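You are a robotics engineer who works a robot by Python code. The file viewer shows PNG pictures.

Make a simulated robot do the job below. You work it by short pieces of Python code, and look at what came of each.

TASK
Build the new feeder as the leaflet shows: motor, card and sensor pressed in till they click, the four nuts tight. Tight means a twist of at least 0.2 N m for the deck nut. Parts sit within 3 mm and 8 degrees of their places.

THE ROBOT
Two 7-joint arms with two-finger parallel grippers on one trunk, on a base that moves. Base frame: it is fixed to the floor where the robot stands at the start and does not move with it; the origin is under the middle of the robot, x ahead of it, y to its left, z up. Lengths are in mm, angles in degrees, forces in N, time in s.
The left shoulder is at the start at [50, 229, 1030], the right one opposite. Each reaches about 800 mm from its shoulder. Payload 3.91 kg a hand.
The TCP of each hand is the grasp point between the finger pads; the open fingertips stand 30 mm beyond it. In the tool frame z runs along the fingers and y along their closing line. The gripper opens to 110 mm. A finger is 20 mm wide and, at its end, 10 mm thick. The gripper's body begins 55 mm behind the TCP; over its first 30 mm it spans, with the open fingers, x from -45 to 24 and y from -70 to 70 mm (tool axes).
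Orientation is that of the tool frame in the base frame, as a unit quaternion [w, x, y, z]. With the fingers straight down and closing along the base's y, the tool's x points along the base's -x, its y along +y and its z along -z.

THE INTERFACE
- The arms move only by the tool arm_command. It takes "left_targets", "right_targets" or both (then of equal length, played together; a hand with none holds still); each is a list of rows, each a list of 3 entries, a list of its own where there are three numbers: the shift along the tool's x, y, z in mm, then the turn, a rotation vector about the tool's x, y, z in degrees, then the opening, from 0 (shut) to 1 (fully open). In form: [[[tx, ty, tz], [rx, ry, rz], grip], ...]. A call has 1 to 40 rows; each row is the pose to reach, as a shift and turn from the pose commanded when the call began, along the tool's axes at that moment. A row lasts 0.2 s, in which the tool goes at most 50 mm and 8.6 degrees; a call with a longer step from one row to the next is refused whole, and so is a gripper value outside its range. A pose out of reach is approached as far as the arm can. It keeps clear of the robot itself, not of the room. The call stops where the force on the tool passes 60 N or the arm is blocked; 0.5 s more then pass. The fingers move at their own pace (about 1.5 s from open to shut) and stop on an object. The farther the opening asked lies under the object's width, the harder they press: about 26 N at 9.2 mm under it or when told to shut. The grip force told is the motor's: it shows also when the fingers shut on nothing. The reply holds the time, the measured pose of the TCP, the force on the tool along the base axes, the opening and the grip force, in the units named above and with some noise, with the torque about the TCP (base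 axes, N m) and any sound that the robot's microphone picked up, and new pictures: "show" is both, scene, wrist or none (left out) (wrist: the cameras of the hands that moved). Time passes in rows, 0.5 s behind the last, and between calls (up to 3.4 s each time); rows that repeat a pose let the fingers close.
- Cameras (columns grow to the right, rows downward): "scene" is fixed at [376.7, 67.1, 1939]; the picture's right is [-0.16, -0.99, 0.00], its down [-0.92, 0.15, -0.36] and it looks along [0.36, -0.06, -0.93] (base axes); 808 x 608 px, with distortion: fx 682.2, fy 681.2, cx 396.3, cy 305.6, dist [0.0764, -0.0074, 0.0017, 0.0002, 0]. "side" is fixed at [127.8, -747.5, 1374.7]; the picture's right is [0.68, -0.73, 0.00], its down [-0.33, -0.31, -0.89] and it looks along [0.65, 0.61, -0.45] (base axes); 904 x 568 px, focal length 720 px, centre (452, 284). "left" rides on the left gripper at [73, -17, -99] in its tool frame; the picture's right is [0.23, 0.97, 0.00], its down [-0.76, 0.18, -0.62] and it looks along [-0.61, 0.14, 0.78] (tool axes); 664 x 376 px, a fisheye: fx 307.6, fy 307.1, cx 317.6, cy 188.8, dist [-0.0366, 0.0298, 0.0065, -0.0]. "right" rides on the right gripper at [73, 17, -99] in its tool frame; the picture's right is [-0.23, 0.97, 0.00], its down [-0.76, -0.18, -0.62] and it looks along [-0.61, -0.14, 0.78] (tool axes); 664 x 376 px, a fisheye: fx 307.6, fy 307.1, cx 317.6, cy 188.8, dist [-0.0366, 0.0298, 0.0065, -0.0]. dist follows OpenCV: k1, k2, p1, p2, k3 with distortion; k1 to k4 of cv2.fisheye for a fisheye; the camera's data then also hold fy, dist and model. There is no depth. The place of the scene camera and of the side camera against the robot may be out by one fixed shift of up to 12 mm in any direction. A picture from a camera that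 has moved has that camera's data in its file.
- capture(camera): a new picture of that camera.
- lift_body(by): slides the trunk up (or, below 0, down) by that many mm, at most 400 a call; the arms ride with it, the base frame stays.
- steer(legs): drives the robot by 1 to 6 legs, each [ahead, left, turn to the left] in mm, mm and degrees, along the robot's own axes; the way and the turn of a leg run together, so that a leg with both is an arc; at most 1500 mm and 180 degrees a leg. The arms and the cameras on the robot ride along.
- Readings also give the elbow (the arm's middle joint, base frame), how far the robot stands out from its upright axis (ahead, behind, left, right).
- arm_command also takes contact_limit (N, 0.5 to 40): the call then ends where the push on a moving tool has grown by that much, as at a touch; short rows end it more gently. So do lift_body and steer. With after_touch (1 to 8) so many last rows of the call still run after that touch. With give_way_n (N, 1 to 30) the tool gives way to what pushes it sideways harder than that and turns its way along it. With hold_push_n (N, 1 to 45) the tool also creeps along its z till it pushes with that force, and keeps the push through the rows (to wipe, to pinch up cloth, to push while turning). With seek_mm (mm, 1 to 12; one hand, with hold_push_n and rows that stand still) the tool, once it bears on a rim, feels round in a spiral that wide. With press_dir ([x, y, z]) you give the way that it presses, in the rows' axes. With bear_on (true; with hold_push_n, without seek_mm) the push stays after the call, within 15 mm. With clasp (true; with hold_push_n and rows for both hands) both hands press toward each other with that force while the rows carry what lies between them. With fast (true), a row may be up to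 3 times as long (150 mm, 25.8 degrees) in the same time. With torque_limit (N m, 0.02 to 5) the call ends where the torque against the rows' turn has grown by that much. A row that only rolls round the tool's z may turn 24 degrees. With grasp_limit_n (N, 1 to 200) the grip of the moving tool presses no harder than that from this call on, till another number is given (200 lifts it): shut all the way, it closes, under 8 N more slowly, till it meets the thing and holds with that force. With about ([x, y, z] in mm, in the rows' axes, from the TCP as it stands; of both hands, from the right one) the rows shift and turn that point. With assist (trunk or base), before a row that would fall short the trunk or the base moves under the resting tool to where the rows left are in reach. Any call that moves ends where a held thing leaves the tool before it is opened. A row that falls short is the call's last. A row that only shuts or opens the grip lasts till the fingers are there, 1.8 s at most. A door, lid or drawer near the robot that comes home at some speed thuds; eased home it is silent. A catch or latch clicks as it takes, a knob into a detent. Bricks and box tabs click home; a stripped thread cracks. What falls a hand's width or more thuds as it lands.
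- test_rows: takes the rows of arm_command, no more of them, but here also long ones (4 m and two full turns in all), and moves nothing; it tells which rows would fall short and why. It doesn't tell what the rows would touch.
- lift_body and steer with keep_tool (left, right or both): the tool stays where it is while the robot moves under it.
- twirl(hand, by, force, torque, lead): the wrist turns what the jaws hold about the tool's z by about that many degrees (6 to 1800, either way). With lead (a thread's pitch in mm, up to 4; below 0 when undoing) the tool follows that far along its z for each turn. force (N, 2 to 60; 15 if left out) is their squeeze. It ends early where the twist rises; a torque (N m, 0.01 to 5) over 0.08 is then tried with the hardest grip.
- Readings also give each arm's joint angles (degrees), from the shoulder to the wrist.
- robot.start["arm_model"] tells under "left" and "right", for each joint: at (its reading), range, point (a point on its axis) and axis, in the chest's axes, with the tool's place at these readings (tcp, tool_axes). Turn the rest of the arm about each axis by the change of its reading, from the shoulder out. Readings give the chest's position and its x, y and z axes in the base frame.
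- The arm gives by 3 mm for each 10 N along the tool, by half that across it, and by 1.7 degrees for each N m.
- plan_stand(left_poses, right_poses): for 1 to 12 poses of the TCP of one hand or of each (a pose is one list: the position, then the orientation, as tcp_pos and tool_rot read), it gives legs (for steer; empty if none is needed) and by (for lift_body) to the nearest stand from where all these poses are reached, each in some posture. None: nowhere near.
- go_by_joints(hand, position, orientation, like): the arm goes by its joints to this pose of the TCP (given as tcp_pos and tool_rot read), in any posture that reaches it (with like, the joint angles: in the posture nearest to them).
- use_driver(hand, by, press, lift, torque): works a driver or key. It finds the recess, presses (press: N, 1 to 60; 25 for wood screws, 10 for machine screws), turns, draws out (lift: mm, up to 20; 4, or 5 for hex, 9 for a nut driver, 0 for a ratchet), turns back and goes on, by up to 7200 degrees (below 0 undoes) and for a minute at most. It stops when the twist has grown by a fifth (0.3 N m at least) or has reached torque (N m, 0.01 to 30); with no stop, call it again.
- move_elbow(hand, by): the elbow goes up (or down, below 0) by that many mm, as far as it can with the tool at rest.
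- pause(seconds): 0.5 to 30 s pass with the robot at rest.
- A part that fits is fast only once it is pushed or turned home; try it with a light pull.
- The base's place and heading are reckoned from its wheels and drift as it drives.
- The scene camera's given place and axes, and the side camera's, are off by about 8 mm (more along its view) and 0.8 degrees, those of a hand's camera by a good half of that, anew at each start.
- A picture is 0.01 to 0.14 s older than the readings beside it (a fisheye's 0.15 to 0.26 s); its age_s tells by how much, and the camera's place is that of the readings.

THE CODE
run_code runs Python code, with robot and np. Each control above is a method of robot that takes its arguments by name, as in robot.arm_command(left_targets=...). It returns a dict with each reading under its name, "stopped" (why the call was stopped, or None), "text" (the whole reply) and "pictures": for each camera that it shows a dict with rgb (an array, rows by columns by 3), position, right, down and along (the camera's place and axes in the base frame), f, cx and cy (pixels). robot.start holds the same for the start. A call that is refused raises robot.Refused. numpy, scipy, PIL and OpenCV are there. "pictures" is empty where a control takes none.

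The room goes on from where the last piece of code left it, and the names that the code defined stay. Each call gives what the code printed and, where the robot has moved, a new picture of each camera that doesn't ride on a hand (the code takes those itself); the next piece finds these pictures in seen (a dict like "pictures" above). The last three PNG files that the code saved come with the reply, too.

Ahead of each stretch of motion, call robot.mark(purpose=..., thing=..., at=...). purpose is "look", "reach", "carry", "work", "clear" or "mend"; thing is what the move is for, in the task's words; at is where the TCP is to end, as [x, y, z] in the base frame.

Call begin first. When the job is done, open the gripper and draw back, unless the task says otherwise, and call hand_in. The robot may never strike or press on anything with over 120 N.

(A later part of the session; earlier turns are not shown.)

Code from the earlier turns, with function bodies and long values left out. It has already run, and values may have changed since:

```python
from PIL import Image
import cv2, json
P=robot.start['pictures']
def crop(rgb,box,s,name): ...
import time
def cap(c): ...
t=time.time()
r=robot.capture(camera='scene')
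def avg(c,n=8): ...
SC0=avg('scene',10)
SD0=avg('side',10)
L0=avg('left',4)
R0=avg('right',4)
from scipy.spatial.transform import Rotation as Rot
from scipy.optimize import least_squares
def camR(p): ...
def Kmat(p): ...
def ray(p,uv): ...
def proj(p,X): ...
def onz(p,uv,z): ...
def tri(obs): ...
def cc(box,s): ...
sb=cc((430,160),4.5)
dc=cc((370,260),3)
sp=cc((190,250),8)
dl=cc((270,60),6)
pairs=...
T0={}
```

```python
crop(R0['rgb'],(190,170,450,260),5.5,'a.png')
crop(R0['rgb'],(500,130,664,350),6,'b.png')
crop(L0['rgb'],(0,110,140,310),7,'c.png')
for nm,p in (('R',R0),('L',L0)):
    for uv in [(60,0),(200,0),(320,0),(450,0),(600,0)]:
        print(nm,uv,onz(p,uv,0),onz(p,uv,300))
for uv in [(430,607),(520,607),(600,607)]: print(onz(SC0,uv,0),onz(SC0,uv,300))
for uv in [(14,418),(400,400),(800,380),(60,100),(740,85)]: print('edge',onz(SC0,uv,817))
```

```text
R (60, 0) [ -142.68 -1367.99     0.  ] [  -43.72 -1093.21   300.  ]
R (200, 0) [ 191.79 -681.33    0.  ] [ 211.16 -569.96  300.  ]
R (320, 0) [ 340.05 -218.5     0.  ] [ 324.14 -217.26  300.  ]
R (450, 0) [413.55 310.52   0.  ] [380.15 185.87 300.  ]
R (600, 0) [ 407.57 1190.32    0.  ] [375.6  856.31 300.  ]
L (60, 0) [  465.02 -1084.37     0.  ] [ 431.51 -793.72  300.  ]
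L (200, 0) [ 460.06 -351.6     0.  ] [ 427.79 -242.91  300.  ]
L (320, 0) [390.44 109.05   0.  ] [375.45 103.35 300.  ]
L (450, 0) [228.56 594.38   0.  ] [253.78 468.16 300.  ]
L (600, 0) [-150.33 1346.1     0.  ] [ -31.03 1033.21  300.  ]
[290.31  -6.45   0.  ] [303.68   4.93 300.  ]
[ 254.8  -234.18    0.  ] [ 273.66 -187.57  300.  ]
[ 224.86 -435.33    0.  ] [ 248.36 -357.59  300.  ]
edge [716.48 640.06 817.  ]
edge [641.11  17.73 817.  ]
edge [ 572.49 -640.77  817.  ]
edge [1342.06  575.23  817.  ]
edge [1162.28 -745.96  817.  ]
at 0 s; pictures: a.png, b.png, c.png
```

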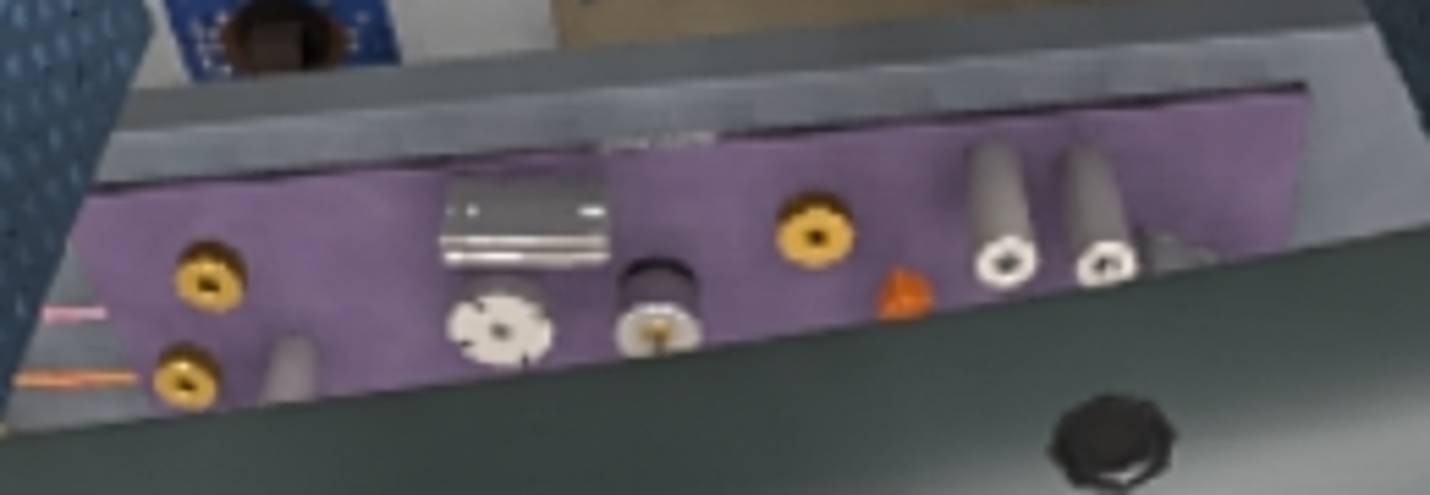

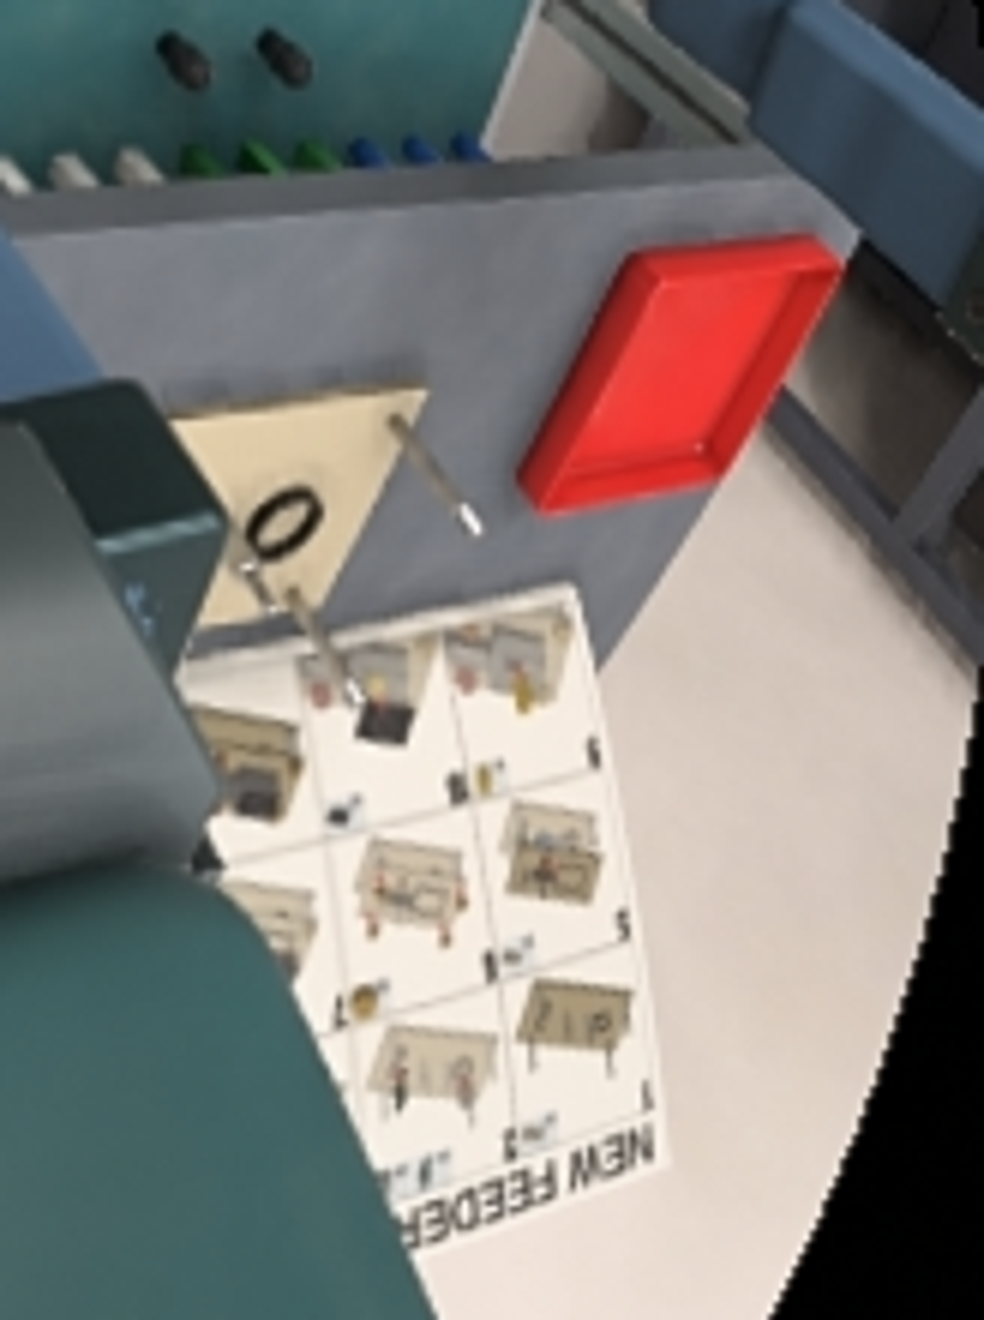

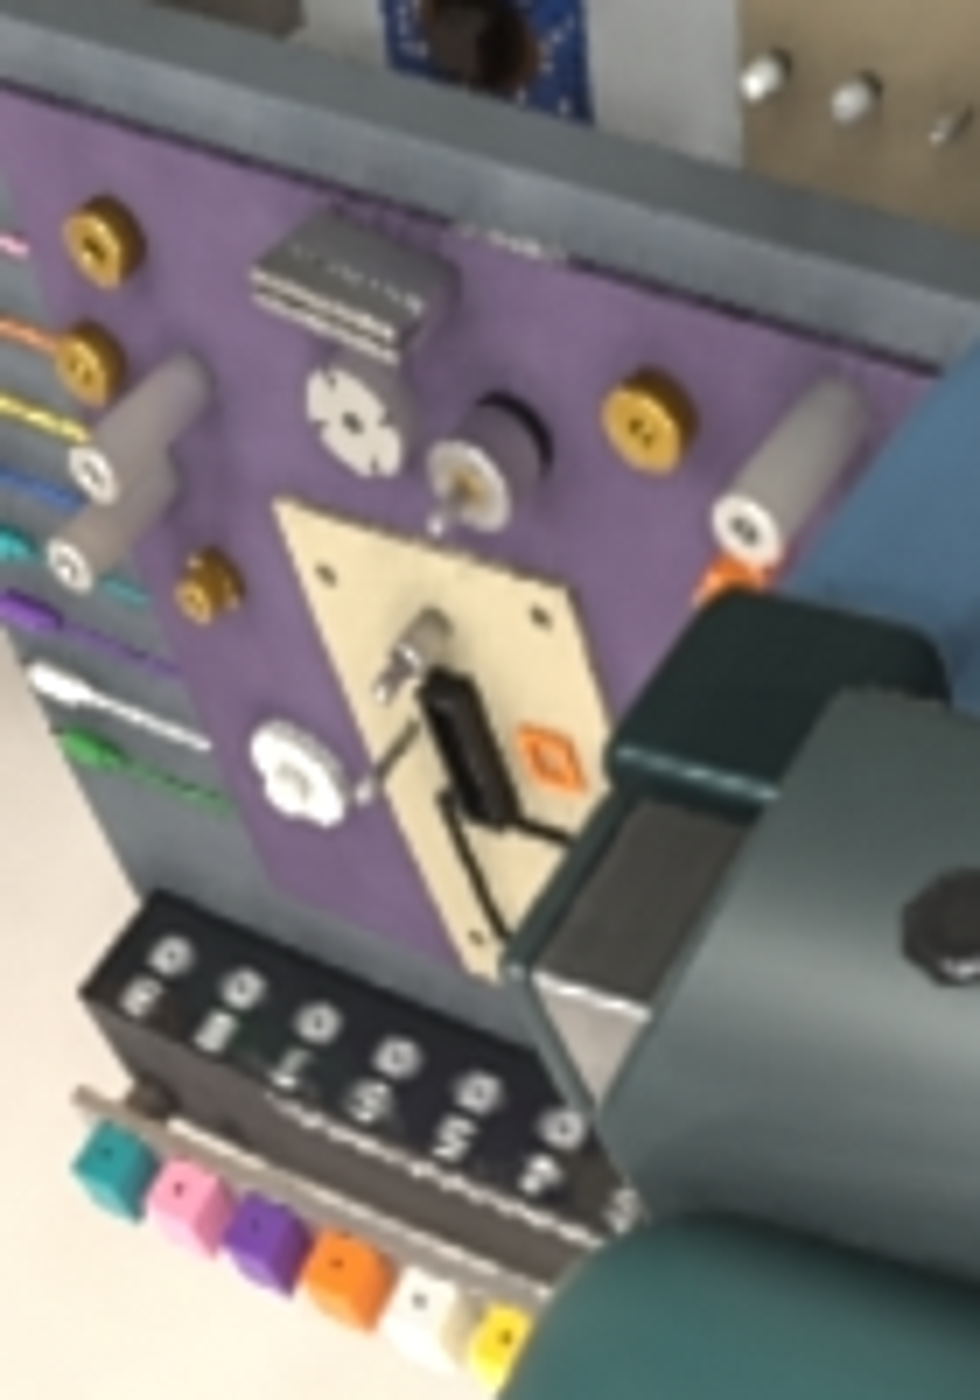

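```python
ra=cc((190,170),5.5); rb=cc((500,130),6); lc=cc((0,110),7)
OB=[]
for k,(a,b) in pairs.items(): OB+= [(k,'sc',a),(k,'sd',b)]
OB+=[('nut3','r',ra(209,285)),('nut4','r',ra(186,384)),('wheel','r',ra(500,330)),('nut2','r',ra(816,236)),('sp2','r',ra(1007,262)),('sp1','r',ra(1107,263)),('matFL','r',ra(1308,92)),
('baseFL','r',rb(428,390)),('postFL','r',rb(477,530)),('postBL','r',rb(358,701)),('ax1','r',rb(274,606)),
('nut3','l',lc(94,250)),('nut4','l',lc(80,371)),('sp3','l',lc(92,472)),('sp4','l',lc(68,566)),('wheel','l',lc(351,422)),('motor','l',lc(435,526)),('nut2','l',lc(642,430)),('sp2','l',lc(745,529)),
('deckh3','l',lc(326,574)),('deckh4','l',lc(540,615)),('deckh2','l',lc(477,937)),('deckc4','l',lc(563,590)),('pin','l',lc(361,797)),('pin2','l',lc(381,692)),
('leafTL','sc',cc((20,90),4.5)(35,63)),('leafTL','sd',dl(461,90)),('leafTL','r',rb(672,1168)),
('leafBL','sc',cc((20,90),4.5)(316,820)),('leafBL','sd',dl(165,880)),('leafBL','r',rb(574,585)),
('leafTR','sc',cc((20,90),4.5)(1345,37)),('leafTR','sd',dl(1254,297)),
('leafBR','sc',cc((20,90),4.5)(1408,780)),('leafBR','sd',dl(870,1262)),
]
C0={'sc':SC0,'sd':SD0,'r':R0,'l':L0}
def adj(p,d):
    q=dict(p); R=Rot.from_rotvec(np.radians(d[3:6])).as_matrix()@camR(p)
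    q['position']=np.array(p['position'])+d[:3]; q['right'],q['down'],q['along']=R.T; return q
names=sorted({o[0] for o in OB}); cn=list(C0)
X0=np.array([tri([(C0[c],uv) for k,c,uv in OB if k==n])[0] for n in names])
groups=[['baseFL','baseFR','baseBR'],['postFL','postBL','postBR','postFR'],['ax1','ax2'],['deckh1','deckh2','deckh3','deckh4','deckc1','deckc2','deckc4'],['nut1','nut2','nut3','nut4'],['sp1','sp2','sp3','sp4'],['matFL','matFR','matBR'],['hopA','hopB','hopC','hopD'],['leafTL','leafTR'],['leafBL','leafBR']]
def res(v):
    D=v[:24].reshape(4,6); sh=v[24:27]; X=dict(zip(names,v[27:].reshape(-1,3)))
    cams={c:adj(C0[c],D[i]+(np.r_[sh,0,0,0] if i<2 else 0)) for i,c in enumerate(cn)}
    r=[]
    for k,c,uv in OB: r+=list((proj(cams[c],X[k])-uv)/0.4)
    for g in groups:
        z=np.array([X[k][2] for k in g]); r+=list((z-z.mean())/0.3)
    r+=list((D[:2]/[5,5,5,.5,.5,.5]).ravel())+list((D[2:]/[2.5,2.5,2.5,.3,.3,.3]).ravel())+list(sh/5)
    return np.array(r)
s=least_squares(res,np.r_[np.zeros(27),X0.ravel()],loss='soft_l1')
D=s.x[:24].reshape(4,6); sh=s.x[24:27]; print(D,sh, np.sqrt(np.mean(res(s.x)[:2*len(OB)]**2))*.4)
W=dict(zip(names,s.x[27:].reshape(-1,3)))
for k in names: print(k,W[k])
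dSC=D[0]+np.r_[sh,0,0,0]; dSD=D[1]+np.r_[sh,0,0,0]
SC=adj(SC0,dSC); SD=adj(SD0,dSD)
```

```text
[[  4.1    1.14 -13.31  -0.32  -0.31  -0.13]
 [-11.38  -4.55   1.93   0.26   0.49  -0.08]
 [  1.14   0.81   1.09  -0.4   -0.24   0.23]
 [ -0.71  -0.2   -0.28  -0.01  -0.17   0.01]] [-1.47 -2.53 -3.53] 0.20662251479507954
ax1 [832.2  217.9  866.76]
ax2 [826.01 165.34 866.61]
baseBR [880.16  61.21 818.54]
baseFL [777.82 316.69 818.57]
baseFR [750.29  75.64 818.49]
blue [ 818.57 -260.1   834.92]
deckc1 [1001.86 -340.31  820.71]
deckc2 [ 993.96 -470.46  820.69]
deckc4 [ 759.19 -326.99  820.71]
deckh1 [ 986.08 -353.17  820.74]
deckh2 [ 968.72 -453.22  820.79]
deckh3 [ 780.88 -443.59  820.78]
deckh4 [ 774.13 -342.12  820.76]
hopA [ 803.09 -154.46  853.19]
hopB [ 767.86 -196.05  853.31]
hopC [ 713.48 -148.97  853.46]
hopD [ 748.48 -107.48  853.35]
leafBL [963.91 508.48 814.22]
leafBR [913.07  87.98 814.18]
leafTL [1112.29  487.85 1077.99]
leafTR [1061.08   67.68 1077.96]
matBR [ 993.45 -588.73  813.44]
matFL [665.57 -86.05 813.33]
matFR [ 615.12 -545.36  813.47]
motor [ 702.57 -330.35  860.25]
nut1 [ 852.52 -201.42  828.19]
nut2 [ 681.49 -267.97  828.09]
nut3 [ 658.03 -494.12  828.06]
nut4 [ 709.95 -529.19  828.06]
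pin [ 845.23 -428.98  856.86]
pin2 [ 788.57 -393.24  856.35]
postBL [889.81 276.57 887.8 ]
postBR [869.02  90.28 887.9 ]
postFL [791.15 300.05 887.86]
postFR [766.8   89.28 887.97]
red [ 886.52 -153.    849.33]
sp1 [ 677.73 -170.64  868.84]
sp2 [ 668.53 -203.54  868.85]
sp3 [ 709.51 -480.16  868.73]
sp4 [ 755.83 -520.24  868.75]
wheel [ 702.38 -391.14  828.85]
white [ 896.13 -514.13  834.06]
at 0 s; pictures: none, as the robot has not moved
```

```python
AM=robot.start['arm_model']
def fk(h,q,full=False):
    m=AM[h]; R=np.eye(3); t=np.zeros(3); pts=[]; axs=[]
    for i in range(7):
        a=np.array(m['axis'][i]); a=a/np.linalg.norm(a); p=np.array(m['point'][i])
        pts.append(R@p+t); axs.append(R@a)
        Ri=Rot.from_rotvec(a*np.radians(q[i]-m['at'][i])).as_matrix()
        t=R@(p-Ri@p)+t; R=R@Ri
    P=R@np.array(m['tcp'])+t; Q=R@np.array(m['tool_axes']).T
    return (P,Q,np.array(pts),np.array(axs)) if full else (P,Q)
def Rdown(yaw):  # yaw 0: camera toward -x, closing along y
    return Rot.from_euler('z',yaw,degrees=True).as_matrix()@np.diag([-1.,1,-1])
def quat(R):
    x,y,z,w=Rot.from_matrix(R).as_quat(); return [float(w),float(x),float(y),float(z)]
def q2R(q): return Rot.from_quat([q[1],q[2],q[3],q[0]]).as_matrix()
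def ik(h,P,R,q0,it=60):
    rg=np.array(AM[h]['range']); q=np.array(q0,float); mid=rg.mean(1); half=(rg[:,1]-rg[:,0])/2
    for i in range(it):
        p,Q,pts,axs=fk(h,q,True)
        e=np.r_[P-p,200*Rot.from_matrix(R@Q.T).as_rotvec()]
        J=np.vstack([np.cross(axs,p-pts).T,200*axs.T])
        Ji=J.T@np.linalg.inv(J@J.T+100*np.eye(6))
        g=-((q-mid)/half)**5*0.15
        dq=Ji@e+(np.eye(7)-Ji@J)@g
        dq*=min(1,0.3/np.abs(dq).max())
        q=np.clip(q+np.degrees(dq),rg[:,0],rg[:,1])
    return q,np.linalg.norm(e)
for h in ('left','right'):
    p,Q,pts,axs=fk(h,AM[h]['at'],True)
    best=max((np.linalg.norm(fk(h,np.r_[AM[h]['at'][:3],e,AM[h]['at'][4:]],True)[2][5]-pts[1]),e) for e in range(2,60))
    print(h,best,[ (e,round(np.linalg.norm(fk(h,np.r_[AM[h]['at'][:3],e,AM[h]['at'][4:]],True)[2][5]-pts[1]))) for e in (20,40,60,90,120,144)])
cc2=cc((430,160),4.5)
print('yellow',tri([(SC,sb(118,160)),(SD,dc(548,48))]))
print('lid',tri([(SC,sb(413,208)),(SD,dc(686,162))]))
print('cardTL',tri([(SC,sb(88,216)),(SD,dc(484,41))]),tri([(SC,sb(209,226)),(SD,dc(536,74))]))
print('pinion',onz(SC,sb(1131,481),836))
poses=[[890,277,890],[791,300,890],[767,89,890],[985,-135,860],[896,-514,855],[710,-529,848],[658,-494,848],[950,-255,855],[678,-171,870]]
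for yaw in (0,30):
    r=robot.plan_stand(right_poses=[list(map(float,p))+quat(Rdown(yaw)) for p in poses]); print(r)
    r=robot.plan_stand(left_poses=[list(map(float,p))+quat(Rdown(-yaw)) for p in poses]); print(r)
```

```text
left (np.float64(611.3578366693981), 8) [(20, 608), (40, 587), (60, 548), (90, 460), (120, 340), (144, 227)]
right (np.float64(611.2907171727908), 8) [(20, 608), (40, 587), (60, 548), (90, 460), (120, 340), (144, 227)]
yellow (array([ 995.02, -150.55,  850.47]), [np.float64(1.010610875713041), np.float64(1.0106108757127068)])
lid (array([ 959.3 , -264.51,  837.97]), [np.float64(0.7926952973358229), np.float64(0.7926952973357835)])
cardTL (array([ 964.98, -131.03,  860.13]), [np.float64(0.546774272004949), np.float64(0.546774272005528)]) (array([ 951.45, -176.32,  861.16]), [np.float64(1.4271891817401636), np.float64(1.4271891817399)])
pinion [ 797.96 -509.11  836.  ]
{'stopped': None, 'text': 'legs: [[300.0, -75.0, 0.0], [0.0, 0.0, 60.0]]\nby: 200.0', 'legs': [[300.0, -75.0, 0.0], [0.0, 0.0, 60.0]], 'by': 200.0, 'pictures': {}}
{'stopped': None, 'text': 'legs: [[300.0, -75.0, 0.0], [0.0, 0.0, -90.0]]\nby: 200.0', 'legs': [[300.0, -75.0, 0.0], [0.0, 0.0, -90.0]], 'by': 200.0, 'pictures': {}}
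{'stopped': None, 'text': 'legs: [[300.0, -75.0, 0.0], [0.0, 0.0, 60.0]]\nby: 200.0', 'legs': [[300.0, -75.0, 0.0], [0.0, 0.0, 60.0]], 'by': 200.0, 'pictures': {}}
{'stopped': None, 'text': 'legs: [[300.0, -75.0, 0.0], [0.0, 0.0, -90.0]]\nby: 200.0', 'legs': [[300.0, -75.0, 0.0], [0.0, 0.0, -90.0]], 'by': 200.0, 'pictures': {}}
at 0 s; pictures: scene, side
```

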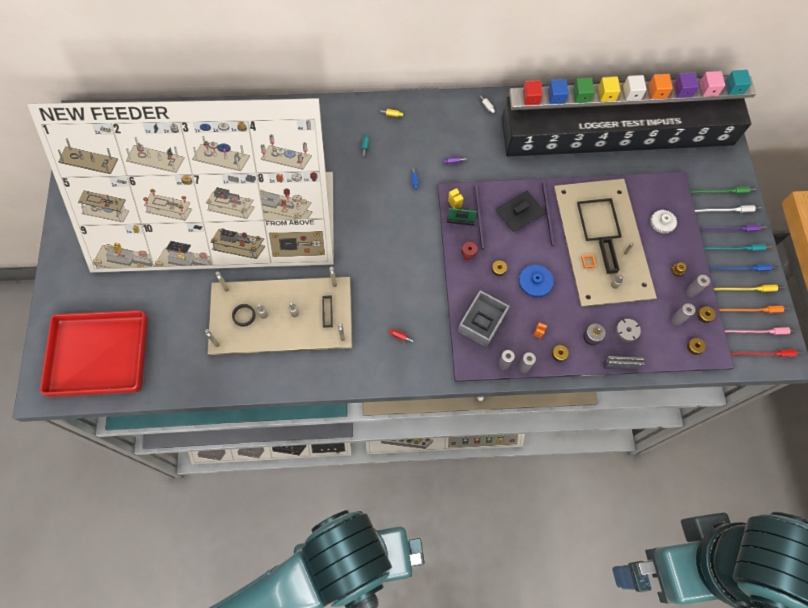

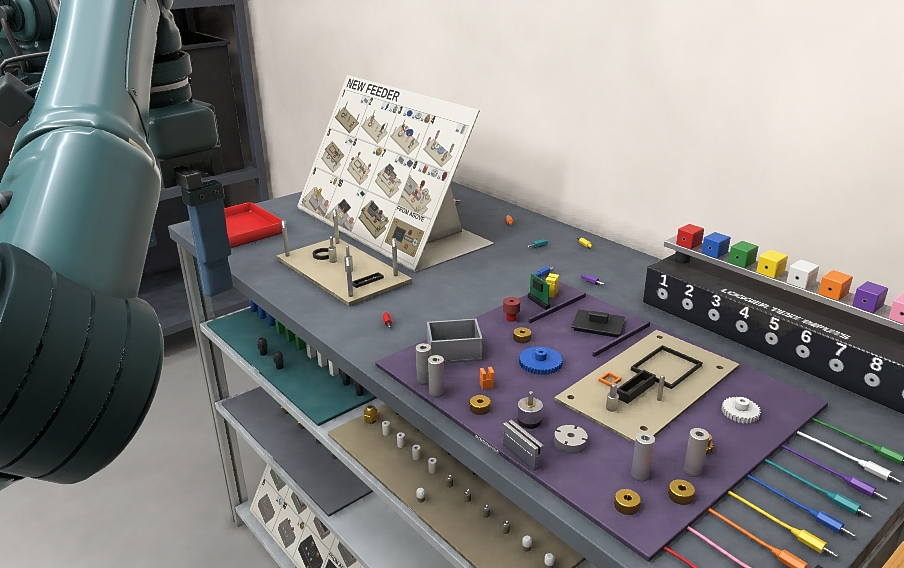

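```python
def stand_eval(x,y,hd,lift,poses,verbose=False):
    Rb=Rot.from_euler('z',hd,degrees=True).as_matrix(); c=np.array([x,y,1030+lift])
    rg=np.array(AM['right']['range']); out=[]
    q=np.array([50,40,-40,80,-40,70,-60.])
    for nm,p,yaw in poses:
        P=Rb.T@(np.array(p)-c); R=Rb.T@Rdown(yaw)
        qq,e=ik('right',P,R,q,50)
        m=np.minimum(qq-rg[:,0],rg[:,1]-qq)
        el=Rb@fk('right',qq,True)[2][3]+c
        out.append((nm,e,m[:6].min(),int(m[:6].argmin())+1))
        if verbose: print(nm,round(e,1),np.round(qq),np.round(el))
    return out
PS=[('BL',[890,277,890],0),('BLh',[890,277,980],0),('FL',[791,300,870],0),('FR',[767,89,960],0),('motorP',[835,250,860],0),('yel',[995,-150,865],0),('white',[896,-514,850],0),('nut4',[710,-529,848],0),('nut3',[658,-494,848],0),('sp1',[678,-171,875],0),('sp1h',[678,-171,950],0),('nut2',[681,-268,848],0),('nut2h',[681,-268,950],0),('rail',[645,-370,860],0),('hop',[758,-150,950],0)]
for hd in (35,45,55,65):
  for y in (-60,-20,20):
    x=641+(y-18)*np.tan(np.radians(6.9))-330
    for lift in (140,200,245):
        o=stand_eval(x,y,hd,lift,PS)
        w=min(o,key=lambda t:t[2]-10*t[1])
        print(hd,y,round(x),lift,w[0],round(w[1],1),round(w[2],1),w[3],[t[0] for t in o if t[1]>1])
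```

```text
35 -60 302 140 BL 38.0 17.2 4 ['BL', 'BLh', 'FL', 'white', 'nut4', 'sp1h', 'nut2h']
35 -60 302 200 BL 49.1 17.2 4 ['BL', 'BLh', 'FL', 'motorP', 'white', 'nut4']
35 -60 302 245 BL 61.4 17.2 4 ['BL', 'BLh', 'FL', 'motorP', 'white', 'nut4']
35 -20 306 140 white 65.3 46.7 3 ['BL', 'BLh', 'white', 'nut4', 'nut3', 'sp1', 'sp1h', 'nut2h']
35 -20 306 200 white 87.9 49.2 4 ['BL', 'BLh', 'white', 'nut4', 'nut3', 'sp1h']
35 -20 306 245 white 82.4 40.0 4 ['BL', 'BLh', 'white', 'nut4', 'nut3']
35 20 311 140 white 101.7 45.6 3 ['white', 'nut4', 'nut3', 'sp1', 'sp1h']
35 20 311 200 white 118.3 36.9 4 ['white', 'nut4', 'nut3', 'sp1h']
35 20 311 245 white 126.4 24.0 4 ['BL', 'white', 'nut4', 'nut3']
45 -60 302 140 sp1h 70.7 0.0 4 ['BL', 'white', 'nut4', 'nut3', 'sp1', 'sp1h', 'nut2h']
45 -60 302 200 white 52.0 10.8 3 ['BL', 'white', 'nut4', 'nut3', 'sp1h', 'nut2h']
45 -60 302 245 white 131.7 50.1 3 ['BL', 'BLh', 'white', 'nut4', 'sp1h']
45 -20 306 140 sp1h 78.7 0.0 4 ['white', 'nut4', 'nut3', 'sp1', 'sp1h', 'nut2h']
45 -20 306 200 white 83.6 9.7 3 ['white', 'nut4', 'nut3', 'sp1h']
45 -20 306 245 white 163.6 38.4 4 ['white', 'nut4', 'nut3', 'sp1h']
45 20 311 140 white 105.2 25.4 3 ['white', 'nut4', 'nut3', 'sp1', 'sp1h', 'nut2h']
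45 20 311 200 white 196.9 33.0 3 ['white', 'nut4', 'nut3', 'sp1h']
45 20 311 245 white 179.3 16.4 4 ['white', 'nut4', 'nut3', 'sp1h']
55 -60 302 140 sp1h 104.7 0.0 4 ['white', 'nut4', 'nut3', 'sp1', 'sp1h', 'nut2h']
55 -60 302 200 sp1h 75.9 0.0 4 ['white', 'nut4', 'nut3', 'sp1h', 'nut2h']
55 -60 302 245 white 87.7 14.0 3 ['white', 'nut4', 'nut3', 'sp1h', 'rail']
55 -20 306 140 nut4 97.6 0.0 2 ['white', 'nut4', 'nut3', 'sp1', 'sp1h', 'nut2h']
55 -20 306 200 white 110.1 19.7 2 ['white', 'nut4', 'nut3', 'sp1h']
55 -20 306 245 white 129.6 15.6 3 ['white', 'nut4', 'nut3', 'sp1h']
55 20 311 140 white 134.5 21.5 2 ['white', 'nut4', 'nut3', 'sp1', 'sp1h', 'nut2h', 'rail']
55 20 311 200 white 158.4 22.1 4 ['white', 'nut4', 'nut3', 'sp1h']
55 20 311 245 white 183.6 9.3 4 ['white', 'nut4', 'nut3', 'sp1h', 'nut2']
65 -60 302 140 nut4 125.8 0.0 2 ['white', 'nut4', 'nut3', 'sp1', 'sp1h', 'nut2h']
65 -60 302 200 nut4 116.7 0.0 2 ['white', 'nut4', 'nut3', 'sp1h']
65 -60 302 245 white 123.0 11.1 2 ['white', 'nut4', 'nut3', 'sp1h', 'nut2']
65 -20 306 140 nut4 158.9 0.0 2 ['white', 'nut4', 'nut3', 'sp1', 'sp1h', 'nut2h', 'rail', 'hop']
65 -20 306 200 nut4 154.8 0.0 2 ['white', 'nut4', 'nut3', 'sp1h']
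65 -20 306 245 white 180.3 11.4 4 ['white', 'nut4', 'nut3', 'sp1h', 'nut2']
65 20 311 140 nut4 192.2 0.0 2 ['white', 'nut4', 'nut3', 'sp1', 'sp1h', 'nut2h', 'rail', 'hop']
65 20 311 200 white 192.2 6.2 4 ['white', 'nut4', 'nut3', 'sp1h', 'nut2h', 'rail']
65 20 311 245 white 197.7 1.3 4 ['white', 'nut4', 'nut3', 'sp1']
at 0 s; pictures: none, as the robot has not moved
```

```python
def unit(v): v=np.array(v,float); return v/np.linalg.norm(v)
def dec3(Rm,a1,a2,a3):
    # Rm[n]=R(a1,t1)R(a2,t2)R(a3,t3) ; two solutions
    v=Rm@a3; c12=a1@a2
    al=(c12*(a2@a3)-v@a1)/(c12**2-1); be=(c12*(v@a1)-a2@a3)/(c12**2-1)
    cr=np.cross(a1,a2); g=np.sqrt(np.maximum(0,(1-al**2-be**2-2*al*be*c12)/(cr@cr)))
    def ang(a,u,w):
        up=u-np.outer(u@a,a); wp=w-np.outer(w@a,a); return np.arctan2(np.cross(up,wp)@a,(up*wp).sum(1))
    out=[]
    for sg in (1,-1):
        z=al[:,None]*a1+be[:,None]*a2+sg*g[:,None]*cr
        t2=ang(a2,np.tile(a3,(len(z),1)),z); t1=ang(a1,z,v)
        R12=(Rot.from_rotvec(t1[:,None]*a1)*Rot.from_rotvec(t2[:,None]*a2)).as_matrix()
        R3=np.transpose(R12,(0,2,1))@Rm; u=unit(np.cross(a3,a2))
        t3=ang(a3,np.tile(u,(len(z),1)),R3@u)
        out.append(np.degrees(np.c_[t1,t2,t3]))
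    return out
_m=AM['right']; AX=np.array([unit(a) for a in _m['axis']]); PT=np.array(_m['point']); AT=np.array(_m['at']); RG=np.array(_m['range'])
_e=np.arange(9,150,1.); _W=np.array([Rot.from_rotvec(AX[3]*np.radians(e-AT[3])).apply(PT[5]-PT[3])+PT[3]-PT[1] for e in _e]); _d=np.linalg.norm(_W,axis=1)
def ikall(P,R,n=72):
    Wv=P-190*R[:,2]-PT[1]; d=np.linalg.norm(Wv)
    if d>_d[0] or d<_d[-1]: return None
    e=np.interp(-d,-_d,_e); R4=Rot.from_rotvec(AX[3]*np.radians(e-AT[3]))
    w=R4.apply(PT[5]-PT[3])+PT[3]-PT[1]
    Ra=Rot.align_vectors([Wv],[w])[0]
    Rs=Rot.from_rotvec(np.linspace(0,2*np.pi,n,endpoint=False)[:,None]*Wv/d)*Ra
    Rw=((Rs*R4).inv()).as_matrix()@R@np.array(_m['tool_axes'])
    el=Rs.apply(PT[3]-PT[1])+PT[1]
    Q=[];E=[]
    for a in dec3(Rs.as_matrix(),*AX[:3]):
        for b in dec3(Rw,*AX[4:]):
            q=np.c_[a,np.full(n,e-AT[3]),b]+AT; mid=RG.mean(1); q=(q-mid+180)%360-180+mid
            Q.append(q);E.append(el)
    return np.vstack(Q),np.vstack(E)
def stand_eval(x,y,hd,lift,poses,verbose=False):
    Rb=Rot.from_euler('z',hd,degrees=True).as_matrix(); c=np.array([x,y,1030+lift]); out=[]
    for nm,p,yaw in poses:
        s=ikall(Rb.T@(np.array(p)-c),Rb.T@Rdown(yaw))
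        if s is None: out.append((nm,-99,0)); 
        else:
            Q,E=s; m=np.minimum(Q-RG[:,0],RG[:,1]-Q)[:,:6]; sc=m.min(1)-1000*((E[:,2]+c[2]<930)|(E[:,1]>-200)|(Q[:,5]<0))
            i=sc.argmax(); out.append((nm,sc[i],int(m[i].argmin())+1))
            if verbose: print(nm,round(sc[i]),np.round(Q[i]),np.round(Rb@E[i]+c))
    return out
for hd in (25,35,45,55,65):
  for y in (-100,-70,-40,-10):
    x=641+(y-18)*np.tan(np.radians(6.9))-330
    l=[]
    for lift in (100,150,200,245):
        o=stand_eval(x,y,hd,lift,PS); w=min(o,key=lambda t:t[1]); l.append(f"{lift}:{w[0]} {w[1]:.0f} j{w[2]} n{sum(t[1]<5 for t in o)}")
    print(hd,y,round(x),' | '.join(l))
```

```text
25 -100 297 100:BL -99 j0 n6 | 150:BL -99 j0 n5 | 200:BL -99 j0 n4 | 245:BL -99 j0 n5
25 -70 300 100:BL -99 j0 n7 | 150:BL -99 j0 n5 | 200:BL -99 j0 n4 | 245:BL -99 j0 n4
25 -40 304 100:BL -99 j0 n7 | 150:BL -99 j0 n6 | 200:BL -99 j0 n4 | 245:BL -99 j0 n4
25 -10 308 100:FL -996 j2 n7 | 150:motorP -988 j2 n6 | 200:BL -99 j0 n5 | 245:BL -99 j0 n4
35 -100 297 100:BL -99 j0 n9 | 150:BL -99 j0 n7 | 200:BL -99 j0 n6 | 245:BL -99 j0 n4
35 -70 300 100:motorP -984 j2 n9 | 150:BL -99 j0 n7 | 200:BL -99 j0 n6 | 245:BL -99 j0 n4
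35 -40 304 100:FL -982 j2 n7 | 150:FL -986 j2 n6 | 200:motorP -979 j2 n6 | 245:BL -99 j0 n5
35 -10 308 100:BL -982 j4 n6 | 150:BL -99 j0 n4 | 200:BLh -984 j4 n4 | 245:FL -984 j2 n4
45 -100 297 100:FL -984 j4 n8 | 150:BL -99 j0 n8 | 200:BL -99 j0 n6 | 245:BL -99 j0 n6
45 -70 300 100:BL -99 j0 n7 | 150:BL -99 j0 n6 | 200:BL -99 j0 n5 | 245:BL -99 j0 n5
45 -40 304 100:sp1 -99 j0 n4 | 150:sp1h -99 j0 n4 | 200:sp1h -99 j0 n3 | 245:BL -99 j0 n3
45 -10 308 100:sp1 -99 j0 n4 | 150:sp1h -99 j0 n3 | 200:sp1h -99 j0 n3 | 245:sp1h -1 j4 n1
55 -100 297 100:sp1 -99 j0 n6 | 150:sp1h -99 j0 n4 | 200:BL -99 j0 n4 | 245:BL -99 j0 n3
55 -70 300 100:sp1 -99 j0 n5 | 150:sp1 -99 j0 n5 | 200:sp1h -99 j0 n3 | 245:sp1h -3 j4 n2
55 -40 304 100:sp1 -99 j0 n5 | 150:sp1 -99 j0 n4 | 200:sp1h -99 j0 n3 | 245:sp1h -3 j4 n2
55 -10 308 100:sp1 -99 j0 n5 | 150:sp1h -99 j0 n4 | 200:sp1h -99 j0 n3 | 245:sp1h -2 j4 n1
65 -100 297 100:sp1 -99 j0 n5 | 150:sp1 -99 j0 n5 | 200:sp1h -99 j0 n4 | 245:sp1h -4 j4 n2
65 -70 300 100:sp1 -99 j0 n5 | 150:sp1 -99 j0 n4 | 200:sp1h -99 j0 n4 | 245:sp1h -4 j4 n2
65 -40 304 100:sp1 -99 j0 n5 | 150:sp1 -99 j0 n4 | 200:sp1h -99 j0 n4 | 245:sp1h -3 j4 n2
65 -10 308 100:sp1 -99 j0 n3 | 150:sp1h -99 j0 n3 | 200:sp1h -99 j0 n2 | 245:white -99 j0 n2
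at 0 s; pictures: none, as the robot has not moved
```

```python
PS=[('BL',[890,277,880],0),('BLh',[890,277,990],0),('FL',[791,300,880],0),('FR',[767,89,970],0),('motorP',[835,250,855],0),('yel',[995,-150,865],0),('lid',[959,-264,858],0),('white',[896,-514,855],0),('pinion',[798,-509,855],0),('sp4',[756,-520,880],0),('nut4',[710,-529,847],0),('nut3',[658,-494,847],0),('sp1',[678,-171,880],0),('sp1h',[678,-171,915],0),('sp2h',[668,-204,915],0),('nut2',[681,-268,848],0),('nut2h',[681,-268,920],0),('railh',[645,-370,920],0),('hop',[758,-150,930],0)]
best=[]
for hd in (36,42,48,54,60):
  for y in (-50,-25,0,25,50):
   for back in (330,350):
    x=641+(y-18)*np.tan(np.radians(6.9))-back
    for lift in (140,170,200,230):
        o=stand_eval(x,y,hd,lift,PS); ms=sorted(o,key=lambda t:t[1])
        best.append((ms[0][1],hd,y,round(x),lift,[(t[0],round(t[1]),t[2]) for t in ms[:4]]))
best.sort(key=lambda t:-t[0])
for b in best[:12]: print(b)
b=best[0]; stand_eval(b[3],b[2],b[1],b[4],PS,True);
```

```text
(np.float64(4.598512574367902), 36, 25, 312, 230, [('sp1h', 5, 4), ('sp2h', 5, 4), ('sp1', 9, 4), ('nut2h', 11, 4)])
(np.float64(4.315016697070632), 48, 0, 289, 230, [('sp1h', 4, 4), ('sp2h', 5, 4), ('sp1', 9, 4), ('nut2h', 12, 4)])
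(np.float64(4.292440563233242), 36, 25, 292, 200, [('sp2h', 4, 4), ('sp1h', 4, 4), ('sp1', 8, 4), ('nut2h', 11, 4)])
(np.float64(3.6506089964260866), 48, -25, 286, 230, [('sp2h', 4, 4), ('sp1h', 4, 4), ('sp1', 9, 4), ('nut2h', 10, 4)])
(np.float64(3.0453242428023373), 42, 25, 312, 230, [('sp1h', 3, 4), ('sp2h', 4, 4), ('sp1', 8, 4), ('nut2h', 11, 4)])
(np.float64(2.9628964044658517), 54, -25, 286, 230, [('sp1h', 3, 4), ('sp2h', 3, 4), ('sp1', 8, 4), ('nut2h', 11, 4)])
(np.float64(2.922729756809531), 60, -25, 286, 230, [('sp1h', 3, 4), ('sp2h', 4, 4), ('sp1', 8, 4), ('nut2h', 12, 4)])
(np.float64(2.634687442670298), 42, 25, 292, 200, [('sp1h', 3, 4), ('sp2h', 3, 4), ('sp1', 7, 4), ('nut2h', 11, 4)])
(np.float64(2.455211072447355), 42, 0, 309, 230, [('sp2h', 2, 4), ('sp1h', 3, 4), ('sp1', 7, 4), ('nut2h', 9, 4)])
(np.float64(2.3627427453028815), 48, 25, 312, 230, [('sp1h', 2, 4), ('sp2h', 4, 4), ('sp1', 7, 4), ('nut2h', 12, 4)])
(np.float64(2.310461877023215), 54, -50, 283, 230, [('sp2h', 2, 4), ('sp1h', 3, 4), ('sp1', 8, 4), ('nut2h', 8, 4)])
(np.float64(2.249813903904851), 36, 50, 295, 170, [('sp1h', 2, 4), ('sp2h', 3, 4), ('sp1', 6, 4), ('nut2h', 11, 4)])
BL 23 [  69.    3.  -79.   25. -108.   75. -122.] [ 722.   42. 1153.]
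BLh 35 [  87.   12. -104.   45.  -82.   78. -112.] [ 762.   11. 1240.]
FL 32 [  69.    9.  -90.   55. -105.   75.  -97.] [ 738.   15. 1151.]
FR 31 [  91.   51. -111.  113.  -97.   71.  -81.] [ 791. -194. 1258.]
motorP 39 [  67.   16.  -90.   55. -105.   72. -103.] [ 753.  -23. 1142.]
yel 51 [  61.   64.  -87.   60.  -89.   64. -149.] [ 754. -272. 1187.]
lid 57 [  45.   78.  -77.   66.  -85.   58. -159.] [ 713. -337. 1205.]
white 27 [  -5.   62.   33.   29. -127.   78.  150.] [ 654. -353. 1121.]
pinion 49 [  3.  98. -86.  65. -12.  33. 137.] [ 669. -381. 1285.]
sp4 42 [  2. 105. -93.  75.   3.  30. 123.] [ 664. -379. 1319.]
nut4 47 [ -6. 100. -96.  75.  26.  27. 102.] [ 670. -380. 1295.]
nut3 44 [-22. 103. -87.  90.  58.  23.  71.] [ 684. -366. 1308.]
sp1 9 [ -56.   53.   21.  135. -133.   78. -119.] [ 523. -417. 1145.]
sp1h 5 [ -59.   52.   29.  139. -129.   84. -120.] [ 515. -420. 1150.]
sp2h 5 [ -60.   39.   36.  139. -130.   88. -134.] [ 450. -410. 1129.]
nut2 21 [   2.  104.  -76.  123. -138.   24.  -90.] [ 668. -376. 1318.]
nut2h 11 [ -52.   24.   49.  133. -130.   98. -157.] [ 399. -369. 1081.]
railh 20 [ 58.  19. 118. 124. 124.  94.  67.] [ 749.  -88. 1099.]
hop 16 [ -49.   71.   27.  128. -115.   79. -116.] [ 613. -405. 1186.]
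at 0 s; pictures: none, as the robot has not moved
```

```python
for x in (900,1000,1050,1100,1150,1200):
    for y in (-100,):
        r=robot.plan_stand(right_poses=[[float(x),float(y),900.]+quat(Rdown(0))]); print(x,y,r['text'].replace('\n',' '))
for x in (900,950,1000,1050):
    r=robot.plan_stand(right_poses=[[float(x),-200.,900.]+quat(Rdown(0))],left_poses=[[float(x),200.,900.]+quat(Rdown(0))]); print('both',x,r['text'].replace('\n',' '))
PB=[('BL',[890,277,880],0),('BLh',[890,277,990],0),('FL',[791,300,880],0),('FR',[767,89,970],0),('motorP',[835,250,855],0),('card',[958,-153,865],75),('cardP',[815,110,870],-7),('white',[896,-514,855],0),('pinion',[798,-509,855],0),('sp4',[756,-520,880],0),('motor',[702,-330,850],0),('motorh',[702,-330,930],0)]
for lift in (80,130):
    print(lift); stand_eval(293,32,45,lift,PB,True)
```

```text
900 -100 legs: [[300.0, 75.0, 0.0], [0.0, 0.0, 15.0]] by: 0.0
1000 -100 legs: [[300.0, 0.0, 0.0], [0.0, 0.0, 60.0]] by: 0.0
1050 -100 legs: [[300.0, 0.0, 0.0], [0.0, 0.0, 60.0]] by: 0.0
1100 -100 legs: [[300.0, 0.0, 0.0], [0.0, 0.0, 60.0]] by: 0.0
1150 -100 legs: None by: None
1200 -100 legs: None by: None
both 900 legs: [[300.0, 0.0, 0.0]] by: 0.0
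both 950 legs: None by: None
both 1000 legs: None by: None
both 1050 legs: None by: None
80
BL 37 [  96.   30. -110.   60.  -77.   78. -107.] [ 785.    2. 1130.]
BLh 29 [ 110.   28. -118.   59.  -65.   85. -110.] [ 772.    1. 1200.]
FL 38 [  97.   29. -109.   78.  -81.   76.  -88.] [ 782.    7. 1138.]
FR 23 [ 116.   69. -110.  121.  -80.   89.  -85.] [ 774. -212. 1160.]
motorP 39 [  93.   38. -106.   80.  -85.   76.  -94.] [ 796.  -39. 1117.]
card 46 [  5. 100. -27.  86. -78.  69. 141.] [ 717. -302. 1156.]
cardP 35 [  98.   65. -110.  109.  -90.   77.  -84.] [ 788. -182. 1125.]
white 38 [ 93.  73. 109.  40.  72.  77. 115.] [ 756. -255. 1107.]
pinion 50 [120.  66.  94.  71.  67.  65.  94.] [ 762. -235. 1163.]
sp4 46 [122.  66.  85.  77.  71.  69.  85.] [ 760. -236. 1169.]
motor 21 [ 72.  30. 105. 123. 106.  94.  70.] [ 784.  -41. 1025.]
motorh 19 [ 89.  32.  88. 125.  89.  92.  68.] [ 797.  -45. 1107.]
130
BL 39 [  89.   29. -108.   58.  -81.   74. -108.] [ 784.    7. 1149.]
BLh 33 [ 103.   30. -112.   61.  -73.   82. -108.] [ 782.   -1. 1214.]
FL 39 [  90.   28. -108.   76.  -85.   73.  -88.] [ 782.   12. 1156.]
FR 22 [ 108.   70. -111.  122.  -87.   84.  -84.] [ 777. -210. 1192.]
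motorP 42 [  86.   37. -104.   78.  -90.   73.  -94.] [ 794.  -34. 1135.]
card 51 [-11.  96. -15.  83. -80.  64. 141.] [ 726. -296. 1181.]
cardP 37 [ 79.  64. -95. 107. -99.  77. -85.] [ 787. -181. 1130.]
white 32 [-21.  96. -79.  34.  12.  62. 131.] [ 715. -309. 1170.]
pinion 44 [119.  71. 103.  68.  63.  58.  96.] [ 755. -253. 1196.]
sp4 50 [113.  70.  97.  75.  73.  65.  85.] [ 760. -246. 1193.]
motor 24 [ 68.  29. 114. 120. 113.  89.  72.] [ 777.  -39. 1055.]
motorh 19 [ 80.  31.  99. 125.  99.  92.  69.] [ 793.  -44. 1115.]
at 0 s; pictures: scene, side
```

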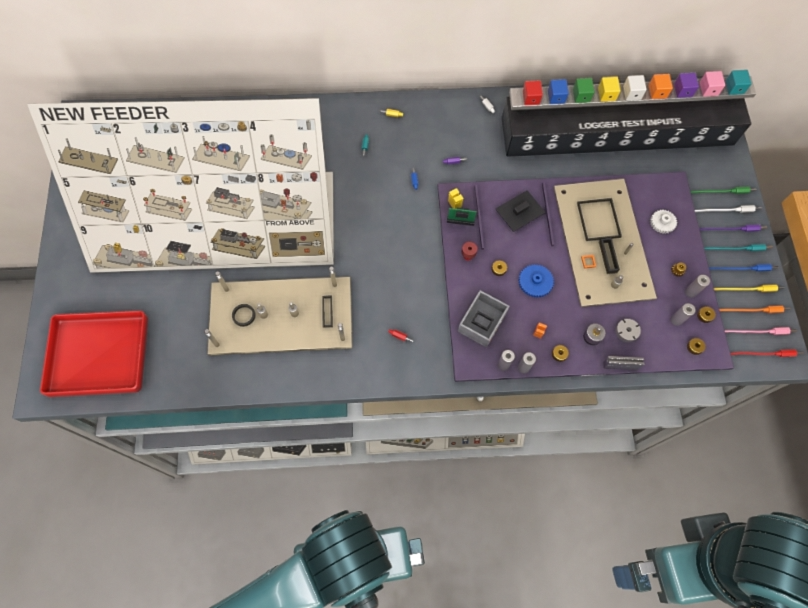

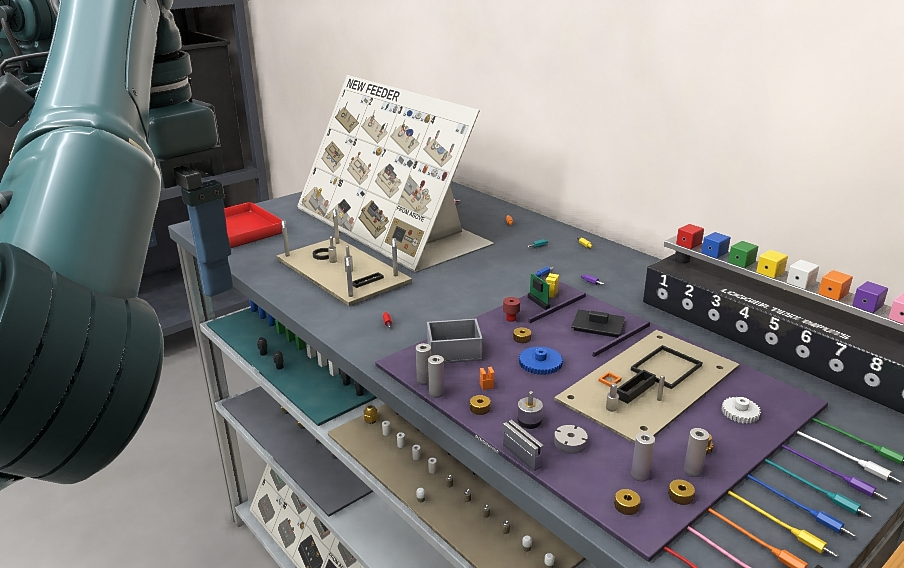

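```python
ST={'r':robot.start}
def upd(r,show=True):
    ST['r']=r
    if show: rep(r)
    return r
def pose(r=None):
    r=r or ST['r']; return np.array(r['right_tcp_pos'],float), q2R(r['right_tool_rot'])
def yawof(R): return np.degrees(np.arctan2(-R[1,0],-R[0,0]))
def tiltof(R): return np.degrees(R[:2,2])
def rep(r):
    P,R=pose(r)
    extra=[l for l in r['text'].split('\n') if not l.startswith(('left_','right_','time','trunk','robot x','stands','chest'))]
    print(f"t={r['time']} P={P} yaw={yawof(R):.1f} tilt={tiltof(R)} F={np.array(r['right_contact_force'])} T={np.array(r['right_wrist_torque'])} w={r['right_grip_width']} gf={r['right_grasp_force']} q={np.round(r['right_joint angles']).astype(int)} cz={r['chest position'][2]}",*extra)
robot.mark(purpose='reach',thing='card',at=[701,115,1273])
r=upd(robot.lift_body(by=110))
r=upd(robot.steer(legs=[[289,-86,45]]))
print(r['text'])
```

```text
t=1.9 P=[ 347.3 -229.3 1272.3] yaw=-0.1 tilt=[0.11 0.11] F=[ 0.2 -0.3  0. ] T=[0.   0.03 0.01] w=110.0 gf=0.0 q=[ 144   47 -100   96  -48  115 -124] cz=1140.5
t=4.5 P=[ 701.8  107.9 1273.1] yaw=44.7 tilt=[0. 0.] F=[ 0.4 -0.3 -0.3] T=[0.01 0.   0.03] w=110.0 gf=0.1 q=[ 144   47 -100   96  -48  115 -124] cz=1140.0
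time: 4.5
left_tcp_pos: [507.4, 386.4, 1218.4]
left_tool_rot: [0.0, -0.38, 0.925, 0.001]
left_contact_force: [0.3, 0.4, -0.5]
left_wrist_torque: [0.01, 0.01, 0.0]
left_grip_width: 110.0
left_grasp_force: 0.1
left_joint angles: [117.0, 27.2, -75.7, 89.6, -63.7, 115.0, -108.4]
left_elbow: [260.5, 492.2, 1276.9]
right_tcp_pos: [701.8, 107.9, 1273.1]
right_tool_rot: [0.0, -0.38, 0.925, 0.0]
right_contact_force: [0.4, -0.3, -0.3]
right_wrist_torque: [0.01, 0.0, 0.03]
right_grip_width: 110.0
right_grasp_force: 0.1
right_joint angles: [144.5, 46.6, -99.9, 95.7, -48.0, 115.1, -124.5]
right_elbow: [733.6, -154.7, 1324.5]
trunk travel left (down, up): [-360.0, 143.0]
robot x, y, heading: [289.1, 29.2, 44.6]
stands out: [448.0, 295.0, 421.0, 507.0]
chest position: [293.1, 29.4, 1140.0]
chest axes: [[0.7123, 0.7019, 0.0001], [-0.7019, 0.7123, -0.0002], [-0.0002, 0.0001, 1.0]]
at 5 s; pictures: scene, side
```

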